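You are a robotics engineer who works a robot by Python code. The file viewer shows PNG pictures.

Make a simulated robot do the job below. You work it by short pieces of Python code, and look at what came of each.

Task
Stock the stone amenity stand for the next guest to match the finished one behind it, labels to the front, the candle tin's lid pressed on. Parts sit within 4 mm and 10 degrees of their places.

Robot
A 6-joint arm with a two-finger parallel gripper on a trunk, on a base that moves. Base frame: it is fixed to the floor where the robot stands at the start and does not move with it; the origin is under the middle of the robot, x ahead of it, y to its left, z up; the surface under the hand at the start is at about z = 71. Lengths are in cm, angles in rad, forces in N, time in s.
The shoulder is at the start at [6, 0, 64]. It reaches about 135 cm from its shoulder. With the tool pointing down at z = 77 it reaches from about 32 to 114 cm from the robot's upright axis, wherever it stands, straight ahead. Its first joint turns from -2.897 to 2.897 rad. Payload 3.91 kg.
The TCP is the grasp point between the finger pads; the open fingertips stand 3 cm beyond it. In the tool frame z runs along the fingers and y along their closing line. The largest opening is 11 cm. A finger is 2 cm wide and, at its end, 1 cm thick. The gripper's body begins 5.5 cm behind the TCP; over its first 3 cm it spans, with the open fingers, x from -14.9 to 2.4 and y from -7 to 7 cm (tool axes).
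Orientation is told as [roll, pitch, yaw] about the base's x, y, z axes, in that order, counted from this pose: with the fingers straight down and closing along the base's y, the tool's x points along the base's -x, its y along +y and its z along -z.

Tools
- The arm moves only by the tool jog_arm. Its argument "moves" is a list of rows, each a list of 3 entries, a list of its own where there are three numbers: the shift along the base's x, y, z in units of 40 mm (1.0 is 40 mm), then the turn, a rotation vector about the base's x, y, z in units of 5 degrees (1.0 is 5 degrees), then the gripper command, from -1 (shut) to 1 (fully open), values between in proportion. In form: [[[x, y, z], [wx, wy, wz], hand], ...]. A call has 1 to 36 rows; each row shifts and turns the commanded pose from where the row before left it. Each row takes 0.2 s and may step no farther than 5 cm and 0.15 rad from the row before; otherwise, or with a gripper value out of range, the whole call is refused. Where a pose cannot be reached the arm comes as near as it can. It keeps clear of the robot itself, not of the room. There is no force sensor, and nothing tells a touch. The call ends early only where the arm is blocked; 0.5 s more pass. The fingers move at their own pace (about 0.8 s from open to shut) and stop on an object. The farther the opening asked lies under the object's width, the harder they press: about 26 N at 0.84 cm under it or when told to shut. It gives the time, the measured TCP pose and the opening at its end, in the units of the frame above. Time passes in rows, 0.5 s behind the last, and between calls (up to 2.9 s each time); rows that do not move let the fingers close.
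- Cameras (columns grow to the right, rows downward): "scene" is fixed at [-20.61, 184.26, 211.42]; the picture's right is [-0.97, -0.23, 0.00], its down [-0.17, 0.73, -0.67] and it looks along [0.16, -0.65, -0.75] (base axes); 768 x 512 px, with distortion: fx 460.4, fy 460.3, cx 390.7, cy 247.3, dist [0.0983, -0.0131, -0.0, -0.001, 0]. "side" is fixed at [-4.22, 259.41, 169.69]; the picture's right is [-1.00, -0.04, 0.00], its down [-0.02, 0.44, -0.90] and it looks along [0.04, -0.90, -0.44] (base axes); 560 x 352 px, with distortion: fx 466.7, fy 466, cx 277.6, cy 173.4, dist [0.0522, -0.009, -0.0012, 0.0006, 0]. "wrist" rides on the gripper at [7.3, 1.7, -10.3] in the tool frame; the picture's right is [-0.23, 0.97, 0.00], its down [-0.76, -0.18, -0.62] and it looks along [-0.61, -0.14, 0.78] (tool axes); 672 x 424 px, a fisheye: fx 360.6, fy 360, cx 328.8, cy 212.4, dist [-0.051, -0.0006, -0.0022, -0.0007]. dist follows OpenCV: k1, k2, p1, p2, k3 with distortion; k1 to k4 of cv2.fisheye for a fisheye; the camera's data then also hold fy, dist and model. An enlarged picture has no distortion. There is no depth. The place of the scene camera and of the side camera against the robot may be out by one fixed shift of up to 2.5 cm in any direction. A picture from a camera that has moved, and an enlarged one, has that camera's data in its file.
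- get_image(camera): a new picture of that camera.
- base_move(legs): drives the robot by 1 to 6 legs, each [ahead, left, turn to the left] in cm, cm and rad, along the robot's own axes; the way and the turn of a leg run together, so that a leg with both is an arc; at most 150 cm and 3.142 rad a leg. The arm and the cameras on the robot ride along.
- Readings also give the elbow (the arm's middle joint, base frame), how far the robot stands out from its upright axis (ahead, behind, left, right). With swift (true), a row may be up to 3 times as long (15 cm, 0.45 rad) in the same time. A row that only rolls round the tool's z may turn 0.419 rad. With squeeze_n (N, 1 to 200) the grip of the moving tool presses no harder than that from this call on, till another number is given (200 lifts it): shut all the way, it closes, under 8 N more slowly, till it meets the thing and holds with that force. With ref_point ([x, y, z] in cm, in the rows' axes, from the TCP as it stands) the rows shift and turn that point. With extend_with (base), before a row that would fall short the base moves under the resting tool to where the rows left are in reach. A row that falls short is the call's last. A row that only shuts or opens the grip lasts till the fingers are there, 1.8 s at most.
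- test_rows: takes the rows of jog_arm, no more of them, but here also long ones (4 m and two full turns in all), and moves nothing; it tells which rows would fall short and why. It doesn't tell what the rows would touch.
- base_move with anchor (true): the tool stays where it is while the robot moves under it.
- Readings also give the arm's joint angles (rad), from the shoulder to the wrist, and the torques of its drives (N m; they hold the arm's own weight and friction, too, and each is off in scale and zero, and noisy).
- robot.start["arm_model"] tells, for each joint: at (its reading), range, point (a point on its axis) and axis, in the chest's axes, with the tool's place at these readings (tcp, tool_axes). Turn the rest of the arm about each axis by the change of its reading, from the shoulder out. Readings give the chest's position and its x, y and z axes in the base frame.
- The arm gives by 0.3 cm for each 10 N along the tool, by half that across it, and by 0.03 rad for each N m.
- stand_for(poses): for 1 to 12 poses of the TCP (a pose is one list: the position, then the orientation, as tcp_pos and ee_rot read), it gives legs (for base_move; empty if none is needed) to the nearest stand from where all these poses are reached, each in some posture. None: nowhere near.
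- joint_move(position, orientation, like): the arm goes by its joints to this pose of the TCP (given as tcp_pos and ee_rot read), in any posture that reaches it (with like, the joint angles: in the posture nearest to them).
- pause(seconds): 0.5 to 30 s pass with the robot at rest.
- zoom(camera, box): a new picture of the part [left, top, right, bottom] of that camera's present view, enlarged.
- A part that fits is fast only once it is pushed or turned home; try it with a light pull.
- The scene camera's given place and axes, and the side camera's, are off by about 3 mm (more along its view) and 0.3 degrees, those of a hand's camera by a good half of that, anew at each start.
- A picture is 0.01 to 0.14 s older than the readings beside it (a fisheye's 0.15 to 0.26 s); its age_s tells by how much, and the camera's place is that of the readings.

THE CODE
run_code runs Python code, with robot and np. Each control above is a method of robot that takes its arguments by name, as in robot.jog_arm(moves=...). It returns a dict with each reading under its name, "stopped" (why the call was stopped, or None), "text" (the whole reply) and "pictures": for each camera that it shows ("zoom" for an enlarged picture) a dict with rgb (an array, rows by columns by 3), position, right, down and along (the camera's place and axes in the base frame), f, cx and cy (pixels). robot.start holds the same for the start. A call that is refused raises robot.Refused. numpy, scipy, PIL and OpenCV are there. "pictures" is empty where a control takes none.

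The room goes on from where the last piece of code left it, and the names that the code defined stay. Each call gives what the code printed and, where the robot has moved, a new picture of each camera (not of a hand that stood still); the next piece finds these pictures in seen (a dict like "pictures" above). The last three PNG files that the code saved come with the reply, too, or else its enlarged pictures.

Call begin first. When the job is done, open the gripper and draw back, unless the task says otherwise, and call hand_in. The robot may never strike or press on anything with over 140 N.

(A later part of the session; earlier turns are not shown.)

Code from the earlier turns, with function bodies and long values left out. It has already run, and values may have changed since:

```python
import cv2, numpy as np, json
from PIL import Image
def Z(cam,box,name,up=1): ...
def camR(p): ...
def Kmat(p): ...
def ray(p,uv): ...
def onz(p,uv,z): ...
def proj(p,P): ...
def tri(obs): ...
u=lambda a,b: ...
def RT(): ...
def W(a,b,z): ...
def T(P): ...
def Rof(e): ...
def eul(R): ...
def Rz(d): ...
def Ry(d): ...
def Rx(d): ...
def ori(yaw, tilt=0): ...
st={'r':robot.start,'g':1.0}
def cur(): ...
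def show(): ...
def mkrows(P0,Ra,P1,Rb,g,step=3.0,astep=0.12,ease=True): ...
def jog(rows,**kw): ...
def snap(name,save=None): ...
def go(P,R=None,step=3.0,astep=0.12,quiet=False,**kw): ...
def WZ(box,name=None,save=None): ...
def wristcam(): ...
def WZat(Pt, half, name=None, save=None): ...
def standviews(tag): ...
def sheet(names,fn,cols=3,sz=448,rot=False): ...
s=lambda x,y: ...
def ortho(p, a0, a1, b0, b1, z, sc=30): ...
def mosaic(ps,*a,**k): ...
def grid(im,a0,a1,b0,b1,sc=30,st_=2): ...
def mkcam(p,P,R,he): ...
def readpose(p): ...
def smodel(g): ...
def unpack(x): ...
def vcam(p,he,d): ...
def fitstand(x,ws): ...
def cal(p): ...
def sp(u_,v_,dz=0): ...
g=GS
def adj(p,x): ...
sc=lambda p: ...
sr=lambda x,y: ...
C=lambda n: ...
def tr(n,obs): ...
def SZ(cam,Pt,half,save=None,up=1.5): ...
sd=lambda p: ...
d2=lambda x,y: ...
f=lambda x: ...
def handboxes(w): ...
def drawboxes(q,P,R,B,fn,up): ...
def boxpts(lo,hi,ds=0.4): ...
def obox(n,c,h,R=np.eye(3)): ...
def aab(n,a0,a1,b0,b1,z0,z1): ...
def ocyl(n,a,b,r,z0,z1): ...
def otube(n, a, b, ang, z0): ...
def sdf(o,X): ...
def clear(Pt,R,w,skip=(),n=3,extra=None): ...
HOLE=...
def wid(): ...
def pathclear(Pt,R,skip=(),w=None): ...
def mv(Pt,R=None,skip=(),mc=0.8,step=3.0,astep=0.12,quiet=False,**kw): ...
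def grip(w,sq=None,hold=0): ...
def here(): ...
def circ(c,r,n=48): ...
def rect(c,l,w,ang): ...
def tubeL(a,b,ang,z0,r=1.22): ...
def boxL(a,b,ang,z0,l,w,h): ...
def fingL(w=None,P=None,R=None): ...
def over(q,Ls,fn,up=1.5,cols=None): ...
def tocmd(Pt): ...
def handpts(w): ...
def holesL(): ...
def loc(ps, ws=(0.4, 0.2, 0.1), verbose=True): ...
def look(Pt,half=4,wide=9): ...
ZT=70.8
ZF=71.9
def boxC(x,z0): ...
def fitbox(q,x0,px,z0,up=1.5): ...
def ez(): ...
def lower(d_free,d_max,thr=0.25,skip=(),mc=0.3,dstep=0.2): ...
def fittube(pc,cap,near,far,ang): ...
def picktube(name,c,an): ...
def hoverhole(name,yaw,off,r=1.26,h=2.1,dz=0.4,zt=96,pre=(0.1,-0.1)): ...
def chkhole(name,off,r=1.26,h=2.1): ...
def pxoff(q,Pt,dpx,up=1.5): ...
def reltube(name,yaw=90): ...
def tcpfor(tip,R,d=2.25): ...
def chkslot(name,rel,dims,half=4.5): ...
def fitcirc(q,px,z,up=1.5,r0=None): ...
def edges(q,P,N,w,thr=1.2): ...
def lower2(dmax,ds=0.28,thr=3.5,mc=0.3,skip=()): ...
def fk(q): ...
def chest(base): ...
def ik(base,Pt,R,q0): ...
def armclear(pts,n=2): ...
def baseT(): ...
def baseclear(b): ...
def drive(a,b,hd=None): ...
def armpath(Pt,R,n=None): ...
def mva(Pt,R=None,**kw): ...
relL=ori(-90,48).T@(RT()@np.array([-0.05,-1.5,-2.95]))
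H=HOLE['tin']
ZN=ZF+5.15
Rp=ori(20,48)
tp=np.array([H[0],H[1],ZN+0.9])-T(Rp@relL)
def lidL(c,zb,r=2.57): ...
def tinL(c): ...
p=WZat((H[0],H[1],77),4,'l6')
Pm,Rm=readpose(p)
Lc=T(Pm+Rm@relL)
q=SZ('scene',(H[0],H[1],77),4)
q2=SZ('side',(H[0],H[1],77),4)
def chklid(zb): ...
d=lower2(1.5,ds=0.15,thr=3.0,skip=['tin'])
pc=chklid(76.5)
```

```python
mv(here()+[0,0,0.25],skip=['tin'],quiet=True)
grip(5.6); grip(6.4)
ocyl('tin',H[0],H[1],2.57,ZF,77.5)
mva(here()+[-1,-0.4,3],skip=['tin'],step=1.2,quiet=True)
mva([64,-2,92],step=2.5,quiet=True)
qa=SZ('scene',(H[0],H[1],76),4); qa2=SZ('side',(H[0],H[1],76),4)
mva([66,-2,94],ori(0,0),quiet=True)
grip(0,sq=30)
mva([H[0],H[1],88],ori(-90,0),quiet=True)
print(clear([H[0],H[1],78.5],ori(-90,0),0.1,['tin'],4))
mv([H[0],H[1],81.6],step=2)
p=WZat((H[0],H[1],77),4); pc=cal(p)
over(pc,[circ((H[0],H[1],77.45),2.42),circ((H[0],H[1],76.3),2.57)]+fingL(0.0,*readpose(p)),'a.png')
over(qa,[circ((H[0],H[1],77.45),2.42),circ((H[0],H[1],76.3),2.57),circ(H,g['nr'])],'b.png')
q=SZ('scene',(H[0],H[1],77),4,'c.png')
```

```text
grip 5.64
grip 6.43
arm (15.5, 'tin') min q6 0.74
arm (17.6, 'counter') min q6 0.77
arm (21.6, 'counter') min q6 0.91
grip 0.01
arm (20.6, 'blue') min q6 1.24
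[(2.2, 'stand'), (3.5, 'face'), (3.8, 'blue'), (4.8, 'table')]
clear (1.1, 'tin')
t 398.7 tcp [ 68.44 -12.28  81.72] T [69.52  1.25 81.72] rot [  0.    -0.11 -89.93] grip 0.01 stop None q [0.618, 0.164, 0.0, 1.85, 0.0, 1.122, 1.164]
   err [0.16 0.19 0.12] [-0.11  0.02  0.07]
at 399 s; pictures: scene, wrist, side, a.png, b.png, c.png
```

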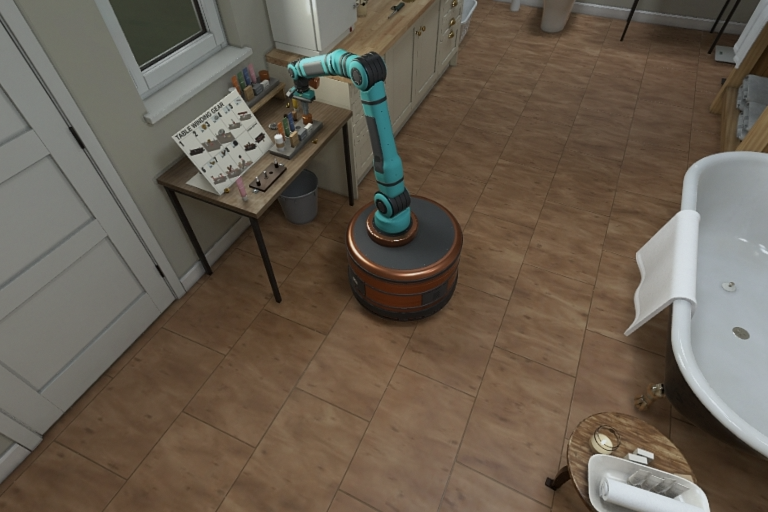

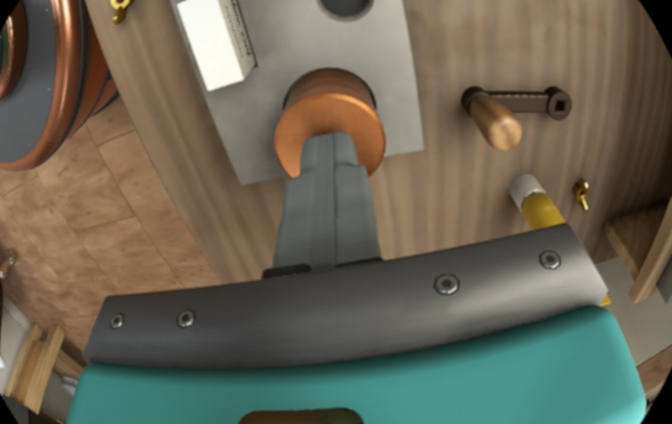

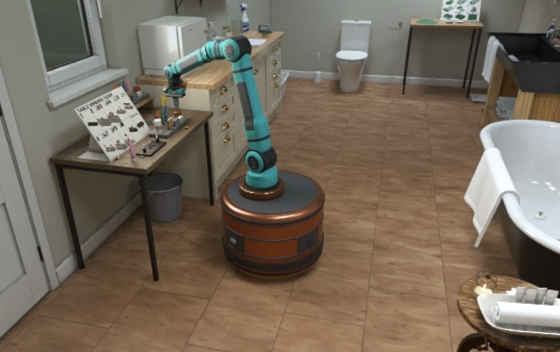

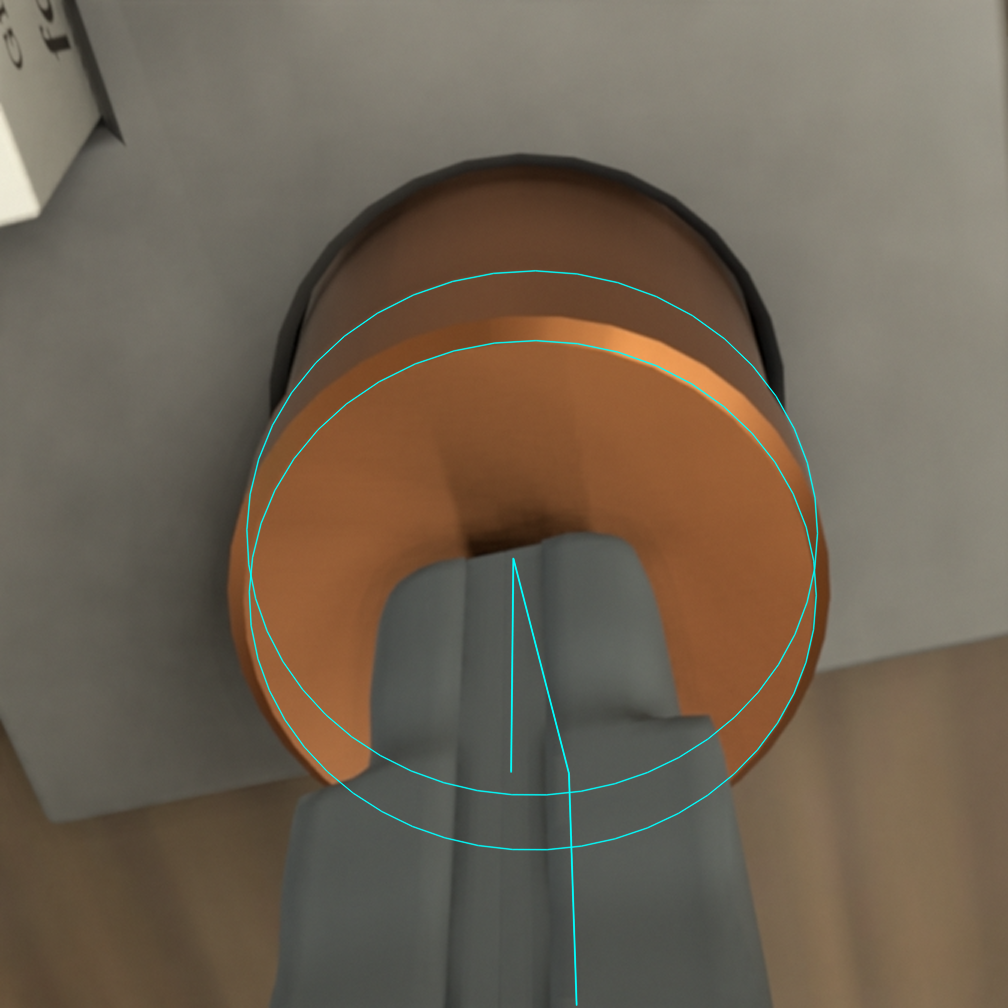

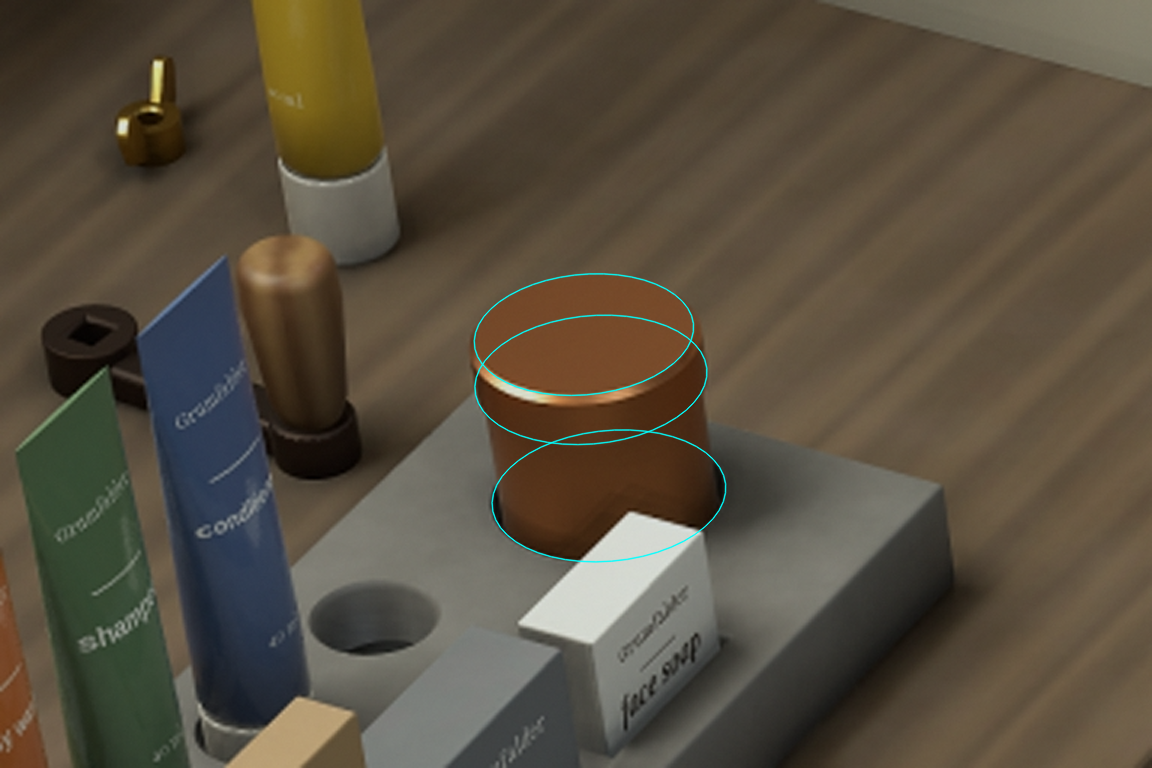

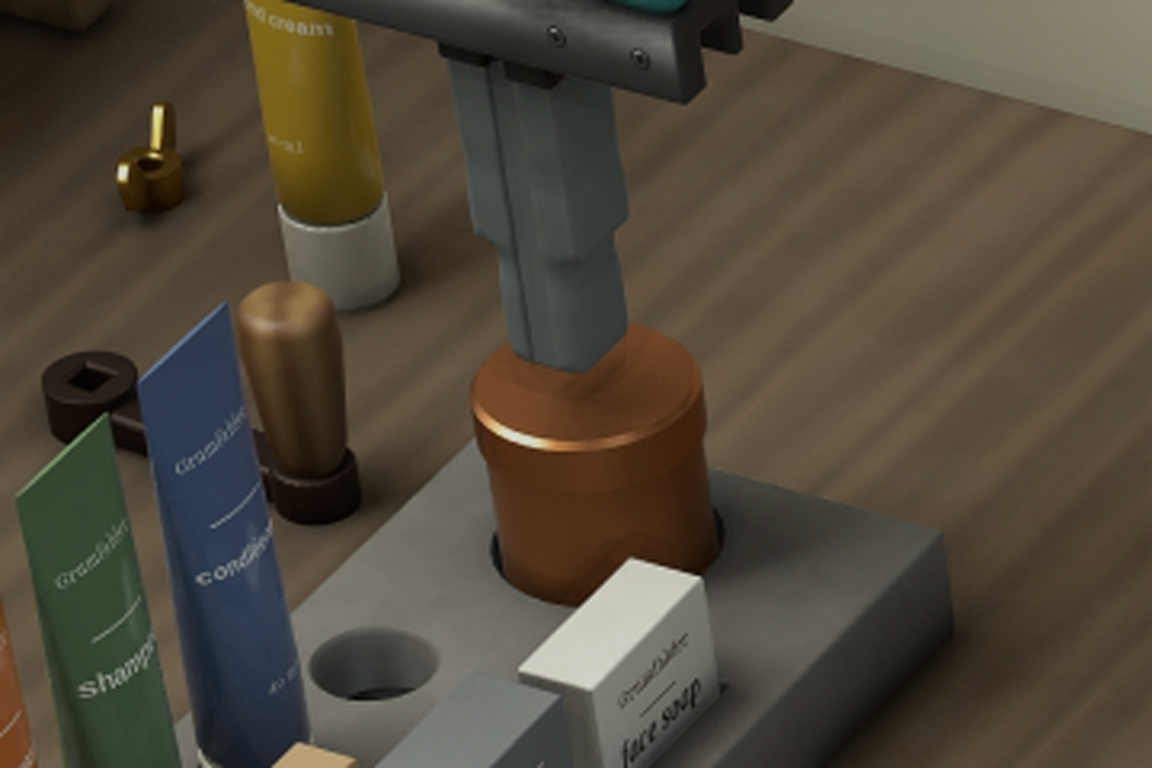

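```python
mv(here()+[-0.1,-0.18,-0.7],skip=['tin'],quiet=True)
tq0=np.array(st['r']['joint torques']); e0=ez(); print(T(cur()[0]),tq0,e0)
frames=[]
def lidcrop():
    q=SZ('scene',(H[0],H[1],77),4); uv=proj(q,W(H[0],H[1],76))[0]; x0,y0=int(uv[0])-100,int(uv[1])-110
    return np.clip(q['rgb'][y0:y0+200,x0:x0+200]*1.6,0,255).astype(np.uint8)
frames.append(lidcrop())
for i in range(8):
    mv(here()-[0,0,0.25],skip=['tin'],quiet=True,mc=0.3); dt=np.array(st['r']['joint torques'])-tq0
    F=(dt[1]+dt[3])/1.2; print(i,'z',cur()[0][2],'ez',round(ez()-e0,2),'F',round(F,1),dt)
    frames.append(lidcrop())
    if F>43: break
mv(here()*[1,1,0]+[0,0,81],skip=['tin'],step=0.7,quiet=True,mc=0.3)
frames.append(lidcrop())
mv(here()+[0,0,9],skip=['tin'],step=2,quiet=True)
while len(frames)%5: frames.append(frames[0]*0)
Image.fromarray(np.vstack([np.hstack(frames[i:i+5]) for i in range(0,len(frames),5)])).resize((1500,300*len(frames)//5),Image.BICUBIC).save('c.png')
qb=SZ('scene',(H[0],H[1],76),4); over(qb,[circ((H[0],H[1],77.45),2.42),circ((H[0],H[1],76.3),2.57),circ(H,g['nr'])],'b.png')
```

```text
[69.31  1.1  80.76] [ -0.23 -32.08   0.34 -17.19  -0.18  -0.46   0.04] -0.13999999999998636
0 z 80.74 ez 0.23 F 1.3 [ 0.97  1.1  -0.34  0.41 -0.11 -0.2  -0.01]
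1 z 80.73 ez 0.47 F 7.1 [ 0.76  4.85 -0.31  3.64 -0.14  0.17 -0.01]
2 z 80.73 ez 0.72 F 10.5 [ 0.33  7.18 -0.08  5.36 -0.15  0.01  0.06]
3 z 80.73 ez 0.97 F 14.4 [ 0.51 10.15 -0.14  7.09 -0.09 -0.12  0.04]
4 z 80.72 ez 1.21 F 18.0 [ 0.19 12.9  -0.09  8.76 -0.15 -0.23  0.02]
5 z 80.72 ez 1.46 F 24.3 [-1.78 17.99  0.12 11.14  0.1  -0.63  0.04]
6 z 80.72 ez 1.71 F 30.6 [-0.19 21.77  0.   15.01  0.19 -0.52  0.01]
7 z 80.71 ez 1.95 F 34.8 [-1.02 25.09  0.1  16.61  0.1  -0.52 -0.02]
at 406 s; pictures: scene, wrist, side, c.png, b.png
```

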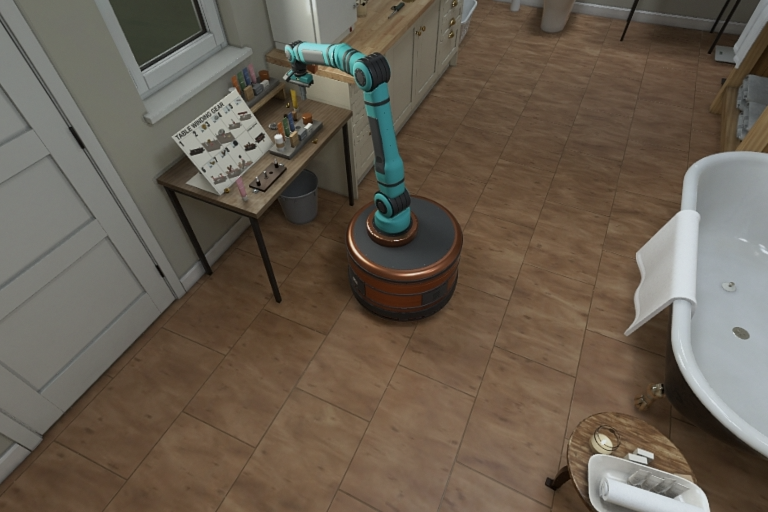

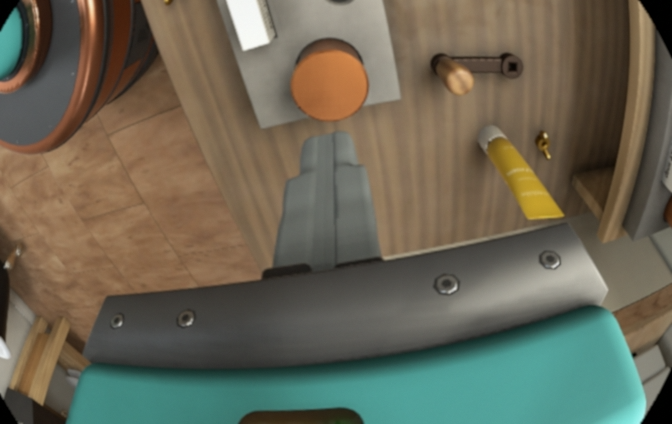

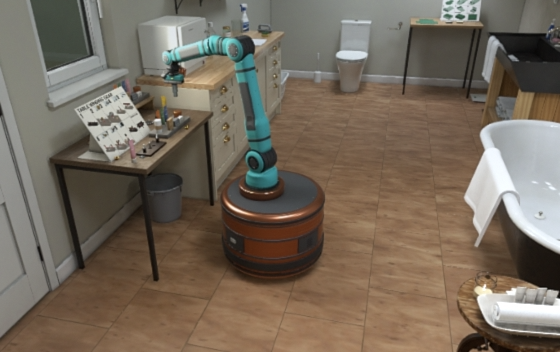

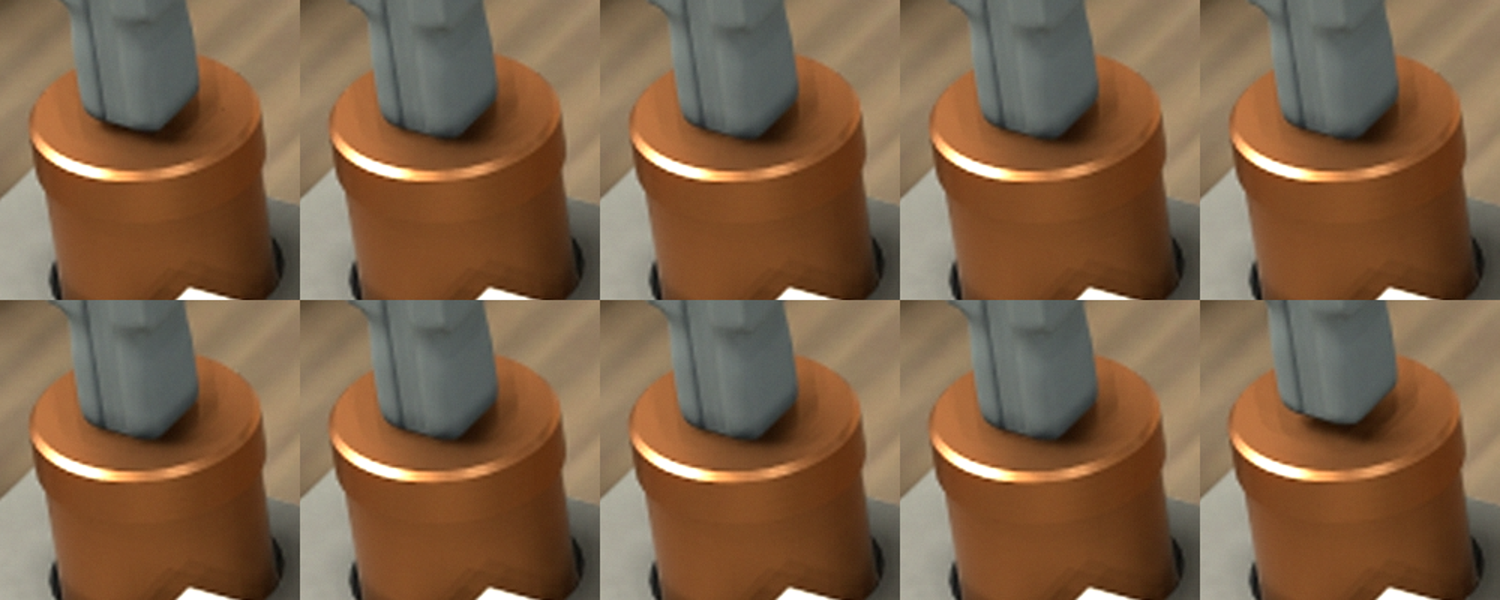

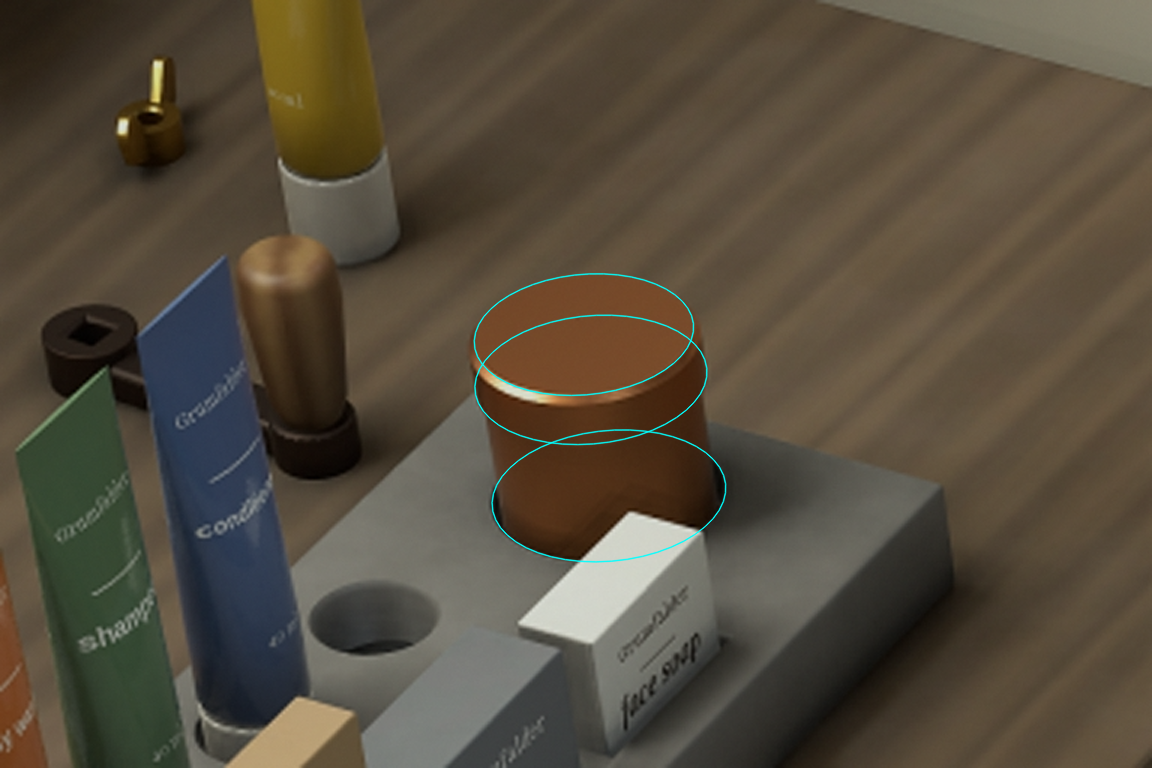

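```python
grip(6.6)
mv([H[0]-0.05,H[1]-0.12,82],step=2,quiet=True,skip=['tin'])
mv(here()*[1,1,0]+[0,0,79.6],step=1,skip=['tin'])
grip(5.7); grip(0,sq=8,hold=2)
def big(cam):
    q=SZ(cam,(H[0],H[1],76),4); uv=proj(q,W(H[0],H[1],75.5))[0]; h=int(4.2*q['f']/np.linalg.norm(q['position']-W(*H))); x0,y0=int(uv[0])-h,int(uv[1])-h
    return cv2.resize(np.clip(q['rgb'][y0:y0+2*h,x0:x0+2*h]*1.6,0,255).astype(np.uint8),(640,640),interpolation=cv2.INTER_CUBIC)
f0=[big('scene'),big('side')]; w0=WZ([250,50,410,210])['rgb']; tq0=st['r']['joint torques']; z0=cur()[0][2]
mv(here()+[0,0,0.6],step=0.2,skip=['tin'],quiet=True)
f1=[big('scene'),big('side')]; w1=WZ([250,50,410,210])['rgb']; print(cur()[0][2]-z0,np.array(st['r']['joint torques'])-tq0)
Image.fromarray(np.vstack([np.hstack([f0[0],f1[0]]),np.hstack([f0[1],f1[1]])])).save('a.png'); Image.fromarray(np.hstack([w0,w1])).save('b.png')
```

```text
grip 6.59
clear (2.9, 'face')
t 409.9 tcp [ 68.36 -12.42  79.67] T [69.47  1.09 79.67] rot [ -0.06  -0.17 -90.39] grip 6.59 stop None q [0.62, 0.18, 0.0, 1.871, -0.002, 1.089, 1.168]
   err [0.15 0.16 0.07] [-0.16  0.09 -0.39]
grip 5.68
grip 5.15
0.5600000000000023 [-0.07 -0.43 -0.01  0.18  0.13  0.39 -0.04]
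at 414 s; pictures: scene, wrist, side, a.png, b.png
```

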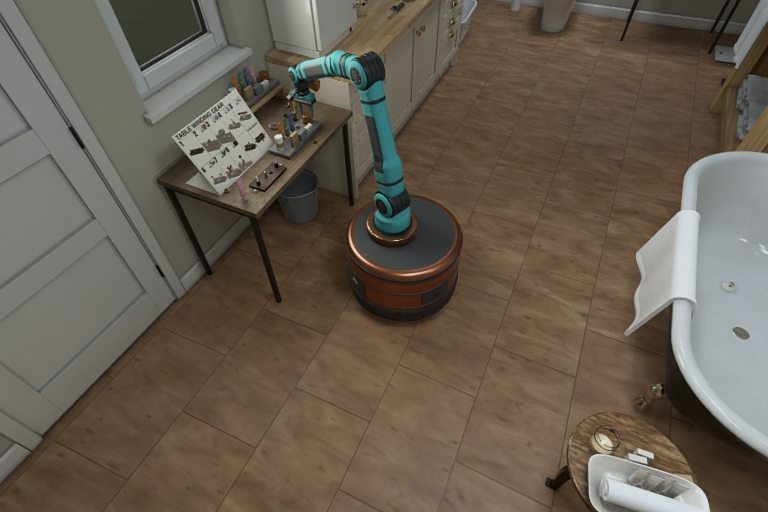

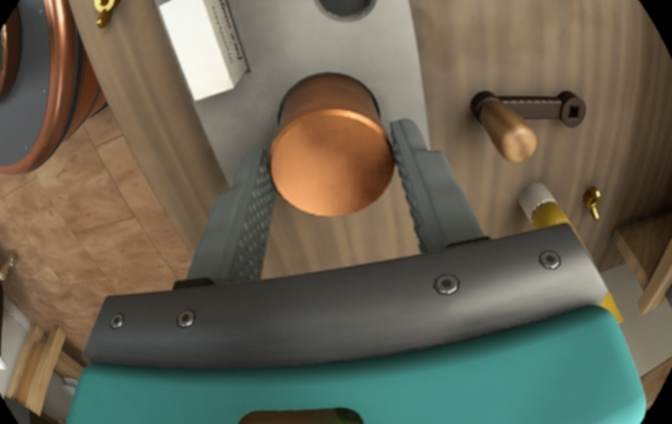

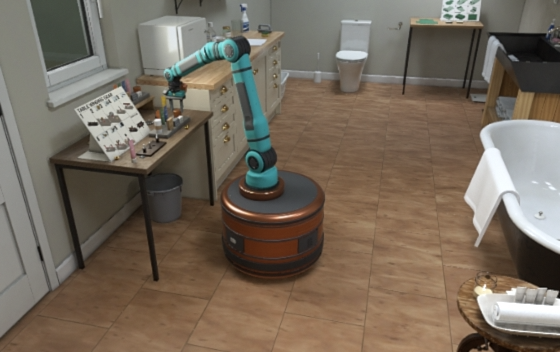

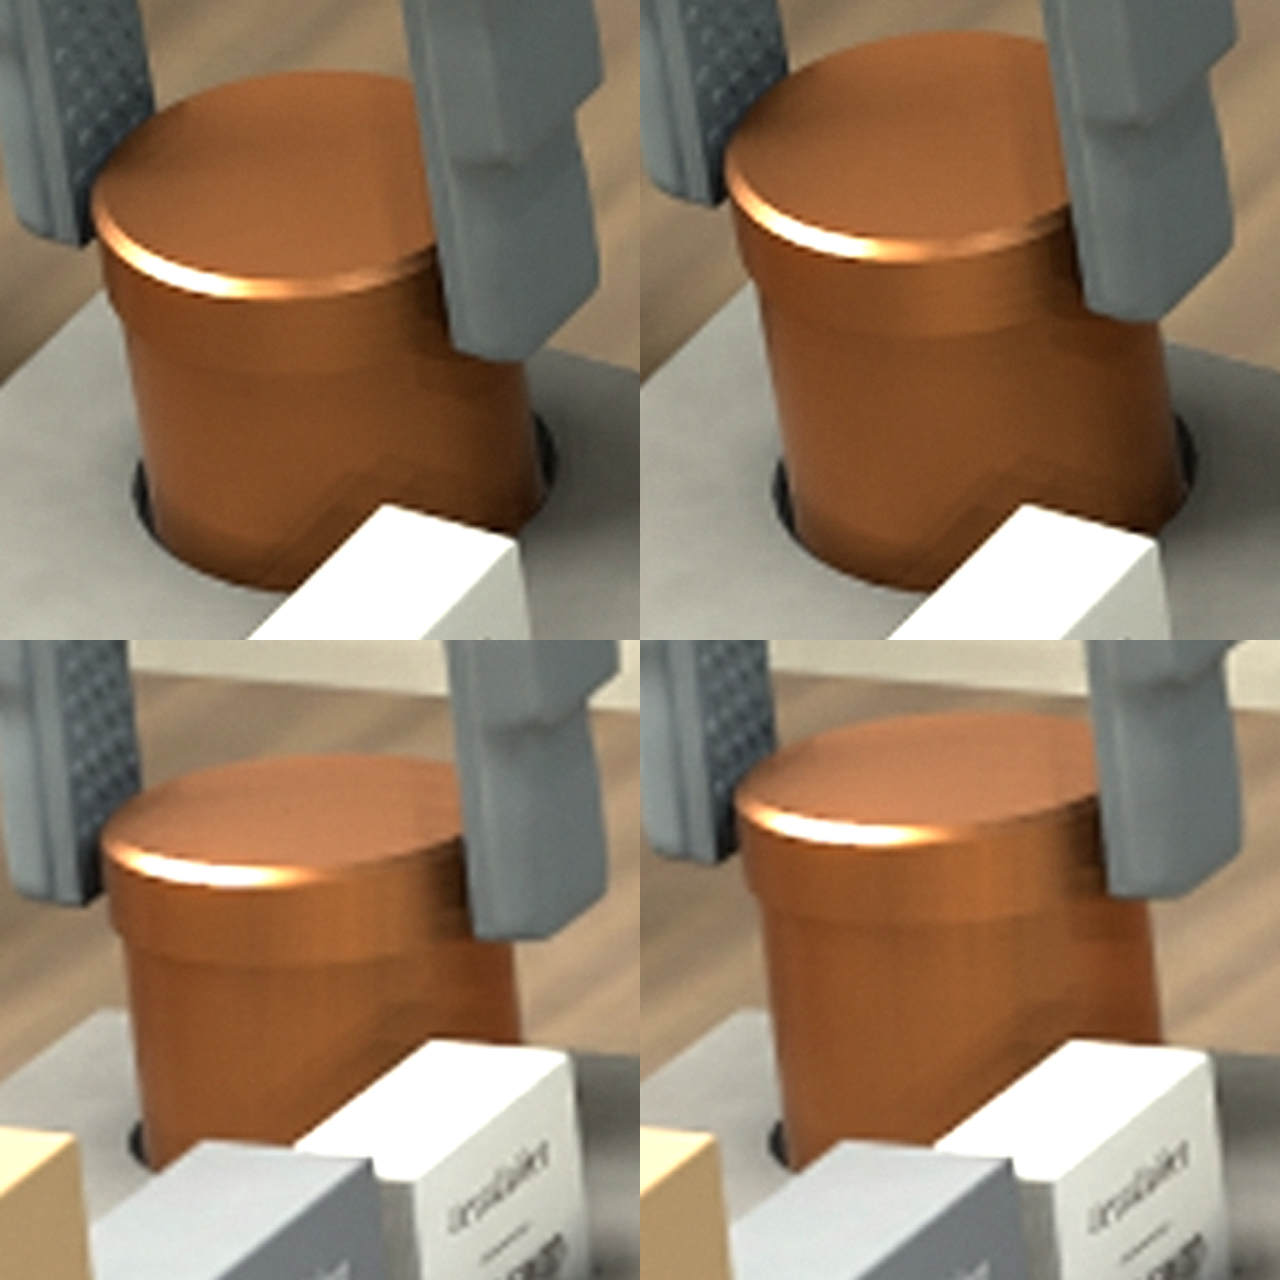

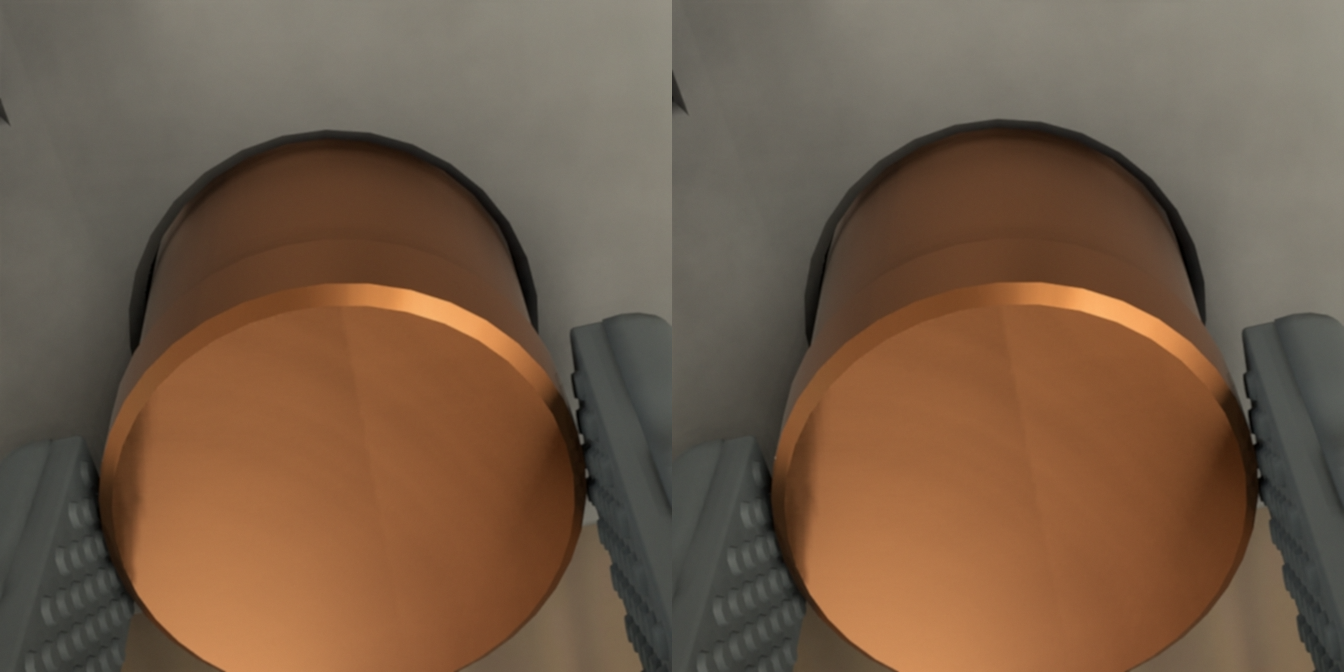

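```python
d=lower2(0.9,ds=0.15,thr=2.8,skip=['tin']); print(d)
mv(here()+[0,0,0.1],skip=['tin'],quiet=True)
grip(5.7); grip(6.5)
mv(here()+[0,0,4],skip=['tin'],step=1.2,quiet=True)
mv(here()*[1,1,0]+[0,0,95],quiet=True)
qb=SZ('scene',(H[0],H[1],76),4); over(qb,[circ((H[0],H[1],77.45),2.42),circ((H[0],H[1],76.3),2.57),circ(H,g['nr'])],'b.png')
grip(4.5)
mva([62,25,98],ori(0),quiet=True)
mva([65.8,61.4,96],ori(90),quiet=True)
mv([65.8,61.4,87.8],step=2)
p=WZat((65.8,61.4,78),5.5,'p8'); pc=cal(p)
over(pc,tubeL(65.8,61.4,90,ZT,1.26)+fingL(wid(),*readpose(p)),'a.png')
```

```text
dz 0.15 ez 0.10 dtq 2.5
 dz 0.30 ez -0.07 dtq 0.6
 dz 0.45 ez -0.01 dtq 0.2
 dz 0.60 ez -0.04 dtq -0.7
 dz 0.75 ez 0.12 dtq 2.5
 dz 0.90 ez 0.23 dtq 3.9
0.9000000000000057
grip 5.76
grip 6.54
grip 4.77
arm (26.9, 'blue') min q6 1.36
arm (23.0, 'gusset') min q6 1.38
clear (2.6, 'pink')
t 432.1 tcp [76.61 47.66 87.96] T [65.89 61.63 87.96] rot [ 0.57 -0.17 89.64] grip 4.54 stop None q [-0.325, 0.143, 0.0, 1.756, 0.009, 1.243, -1.03]
   err [0.14 0.21 0.16] [ 0.28  0.53 -0.36]
at 432 s; pictures: scene, wrist, side, b.png, a.png
```

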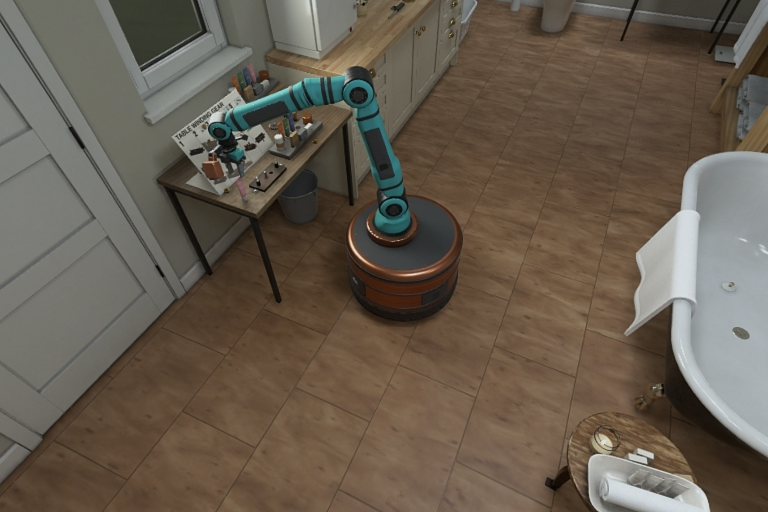

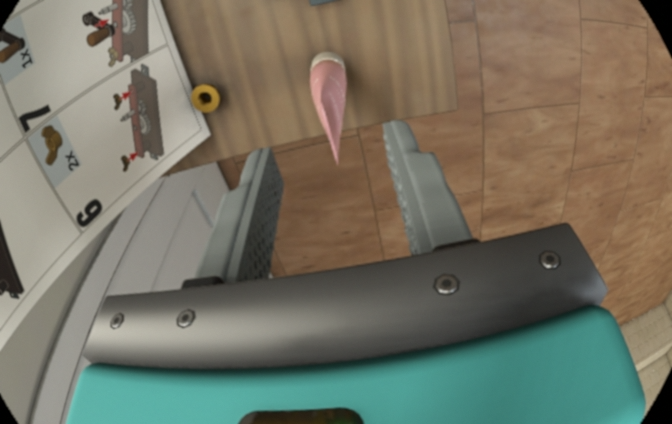

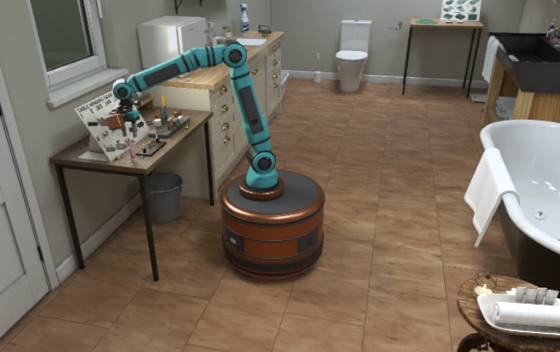

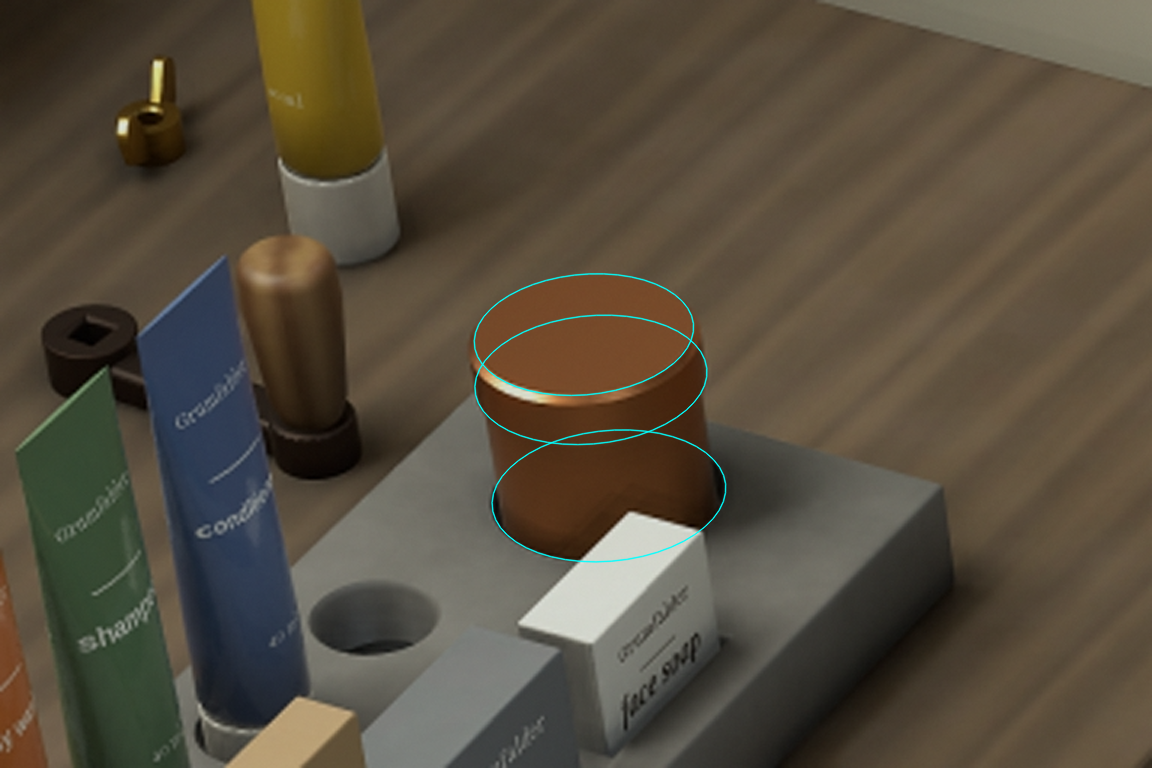

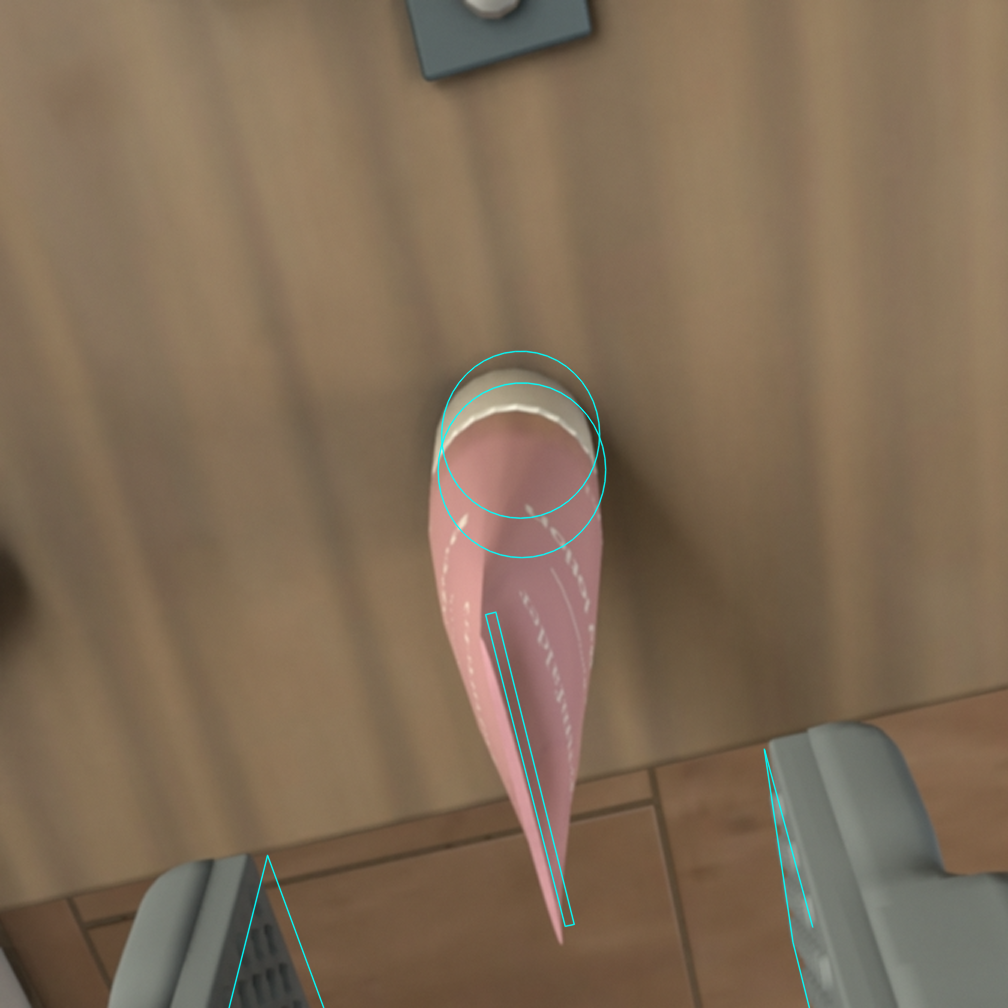

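```python
c,an=fittube(pc,(514,368),(481,634),(562,945),90)
off=picktube('pink',c,an+0.3)
mv(here()*[1,1,0]+[0,0,98],quiet=True,step=2.2)
H=HOLE['pink']; print(clear([H[0],H[1],82.5],ori(90),3.6,[],4))
hoverhole('pink',90,off,zt=98,dz=0.4,pre=(-0.05,-0.15))
```

```text
[65.66 61.65 70.8 ] [65.94 61.63 82.95] 90.08039591103892 3.562964914918012
clear (3.7, 'pink')
t 434.4 tcp [76.38 47.61 81.24] T [65.68 61.54 81.24] rot [ 0.23 -0.29 89.98] grip 4.54 stop None q [-0.328, 0.173, 0.0, 1.845, 0.007, 1.119, -1.035]
   err [0.04 0.13 0.04] [ 0.33  0.17 -0.4 ]
grip 2.75
grip 1.73
[(2.2, 'blue'), (3.4, 'tin'), (3.7, 'green'), (4.1, 'orange')]
clear (1.9, 'blue')
t 449.4 tcp [71.78 -6.6  84.21] T [71.69  7.47 84.21] rot [ 0.46 -0.4  89.64] grip 1.73 stop None q [0.52, 0.152, 0.0, 1.817, 0.003, 1.178, -1.874]
   err [0.18 0.3  0.09] [ 0.48  0.37 -0.36]
loc n 110 med 0.28 dT [-0.13  0.08 -0.09] drot [-0.18  0.23  0.08]
true tcp [71.57  7.55 84.12] [ 0.72 -0.23 89.87]
zb 73.70629160037308
at 449 s; pictures: scene, wrist, side, a.png, b.png
```

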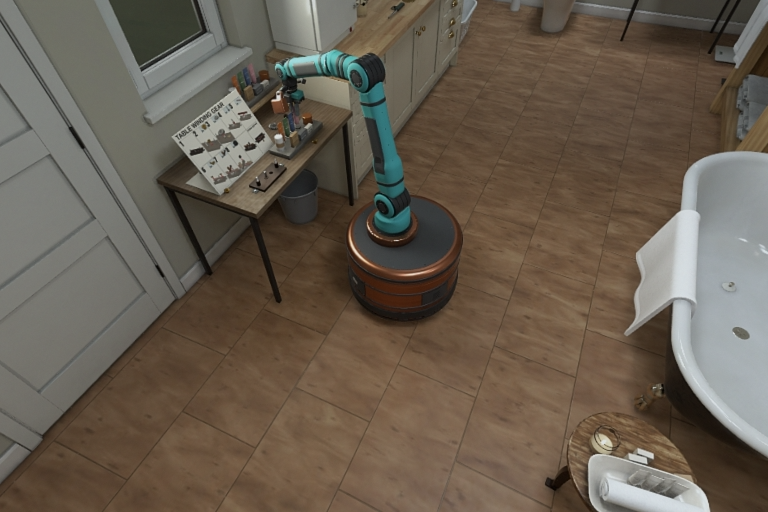

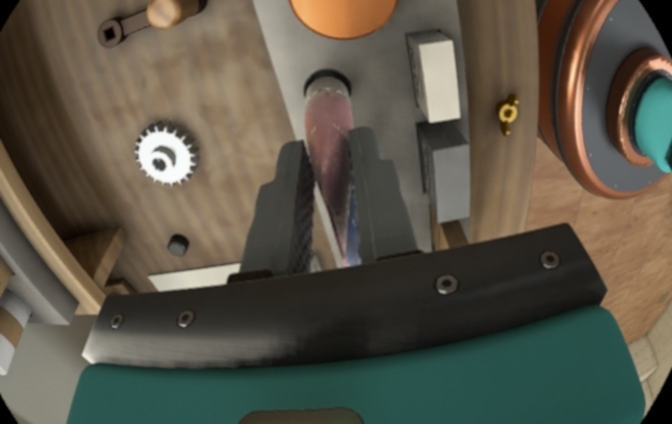

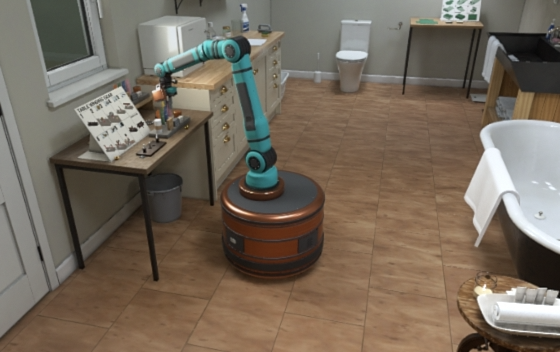

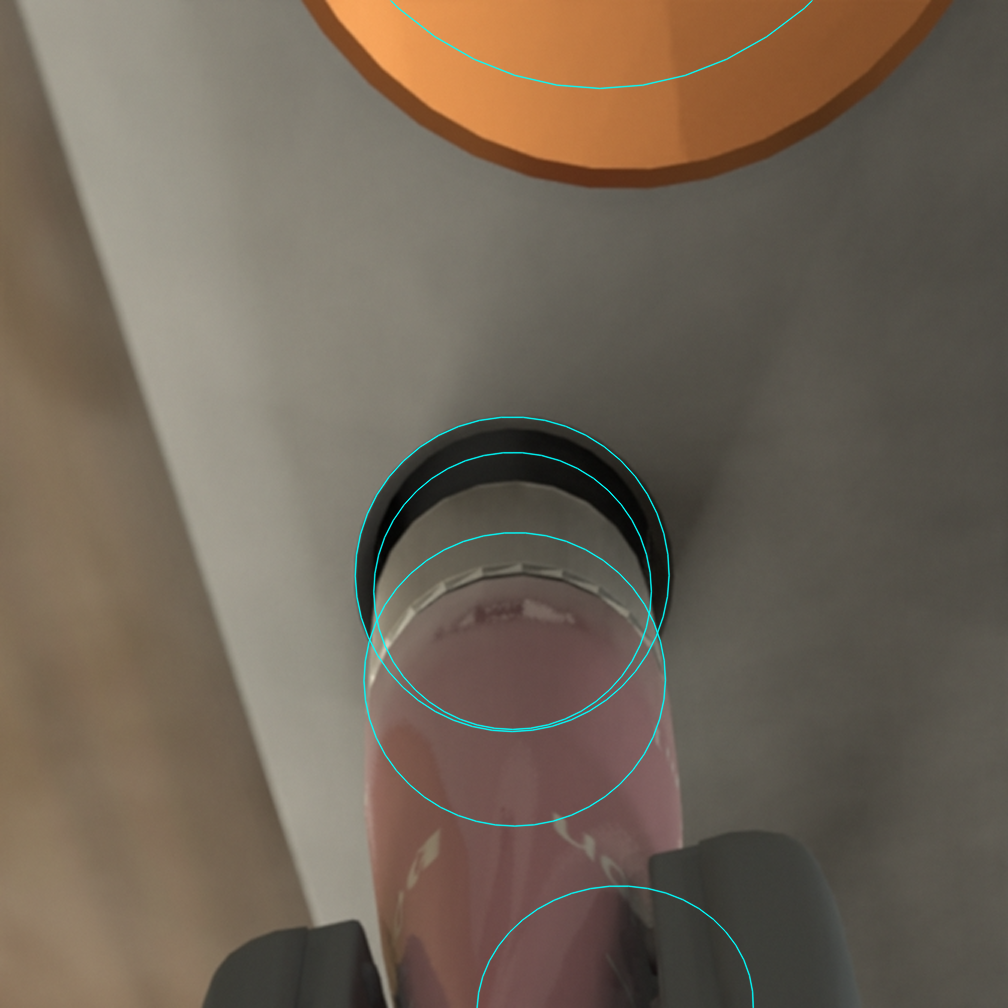

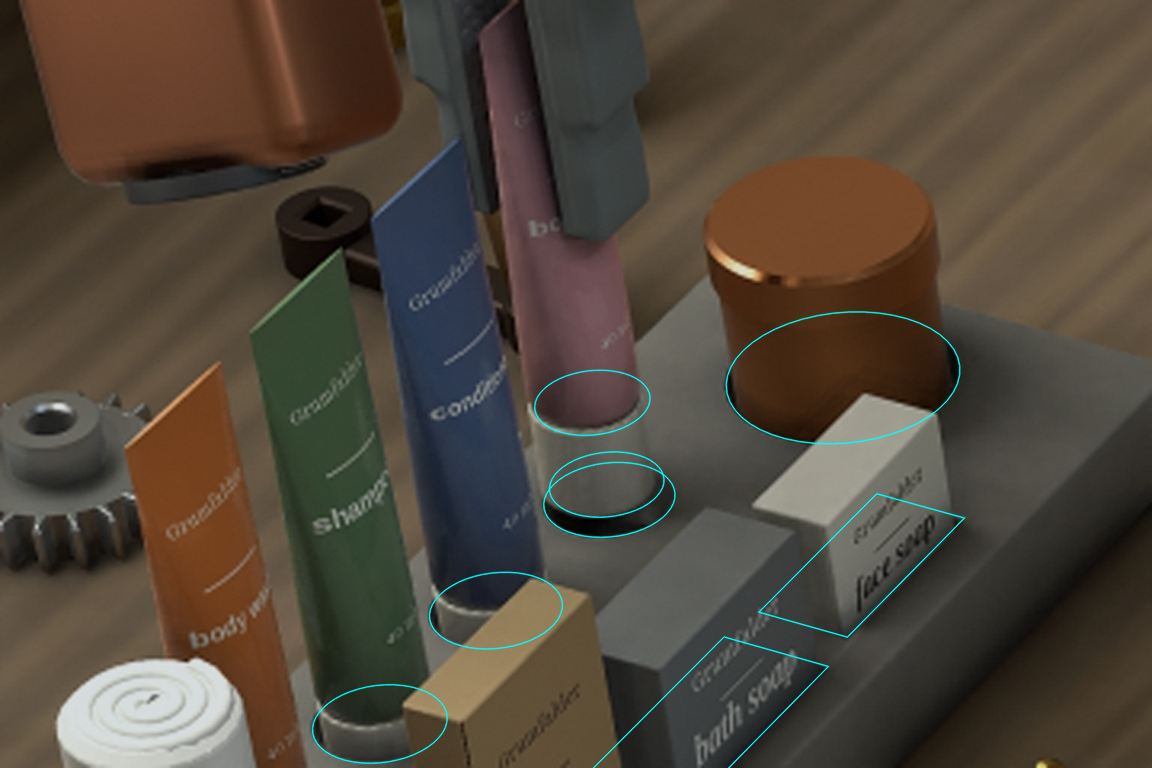

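```python
d=pxoff(st['pc'],(H[0],H[1],st['zb']),(0,28)); print(d)
mv(here()-d*[1,1,0]-[0,0,0.15],step=1)
chkhole('pink',off)
```

```text
[0.06 0.25 0.  ]
clear (1.9, 'blue')
t 450.0 tcp [71.49 -6.79 83.93] T [71.45  7.23 83.93] rot [ 0.52 -0.46 89.75] grip 1.73 stop None q [0.524, 0.152, 0.0, 1.819, 0.003, 1.176, -1.88]
   err [-0.01  0.34 -0.04] [ 0.55  0.42 -0.25]
loc n 106 med 0.28 dT [0.04 0.2  0.07] drot [-0.06  0.2   0.17]
true tcp [71.48  7.42 84.  ] [ 0.69 -0.26 89.87]
zb 73.58789987226626
at 450 s; pictures: scene, wrist, side, a.png, b.png
```

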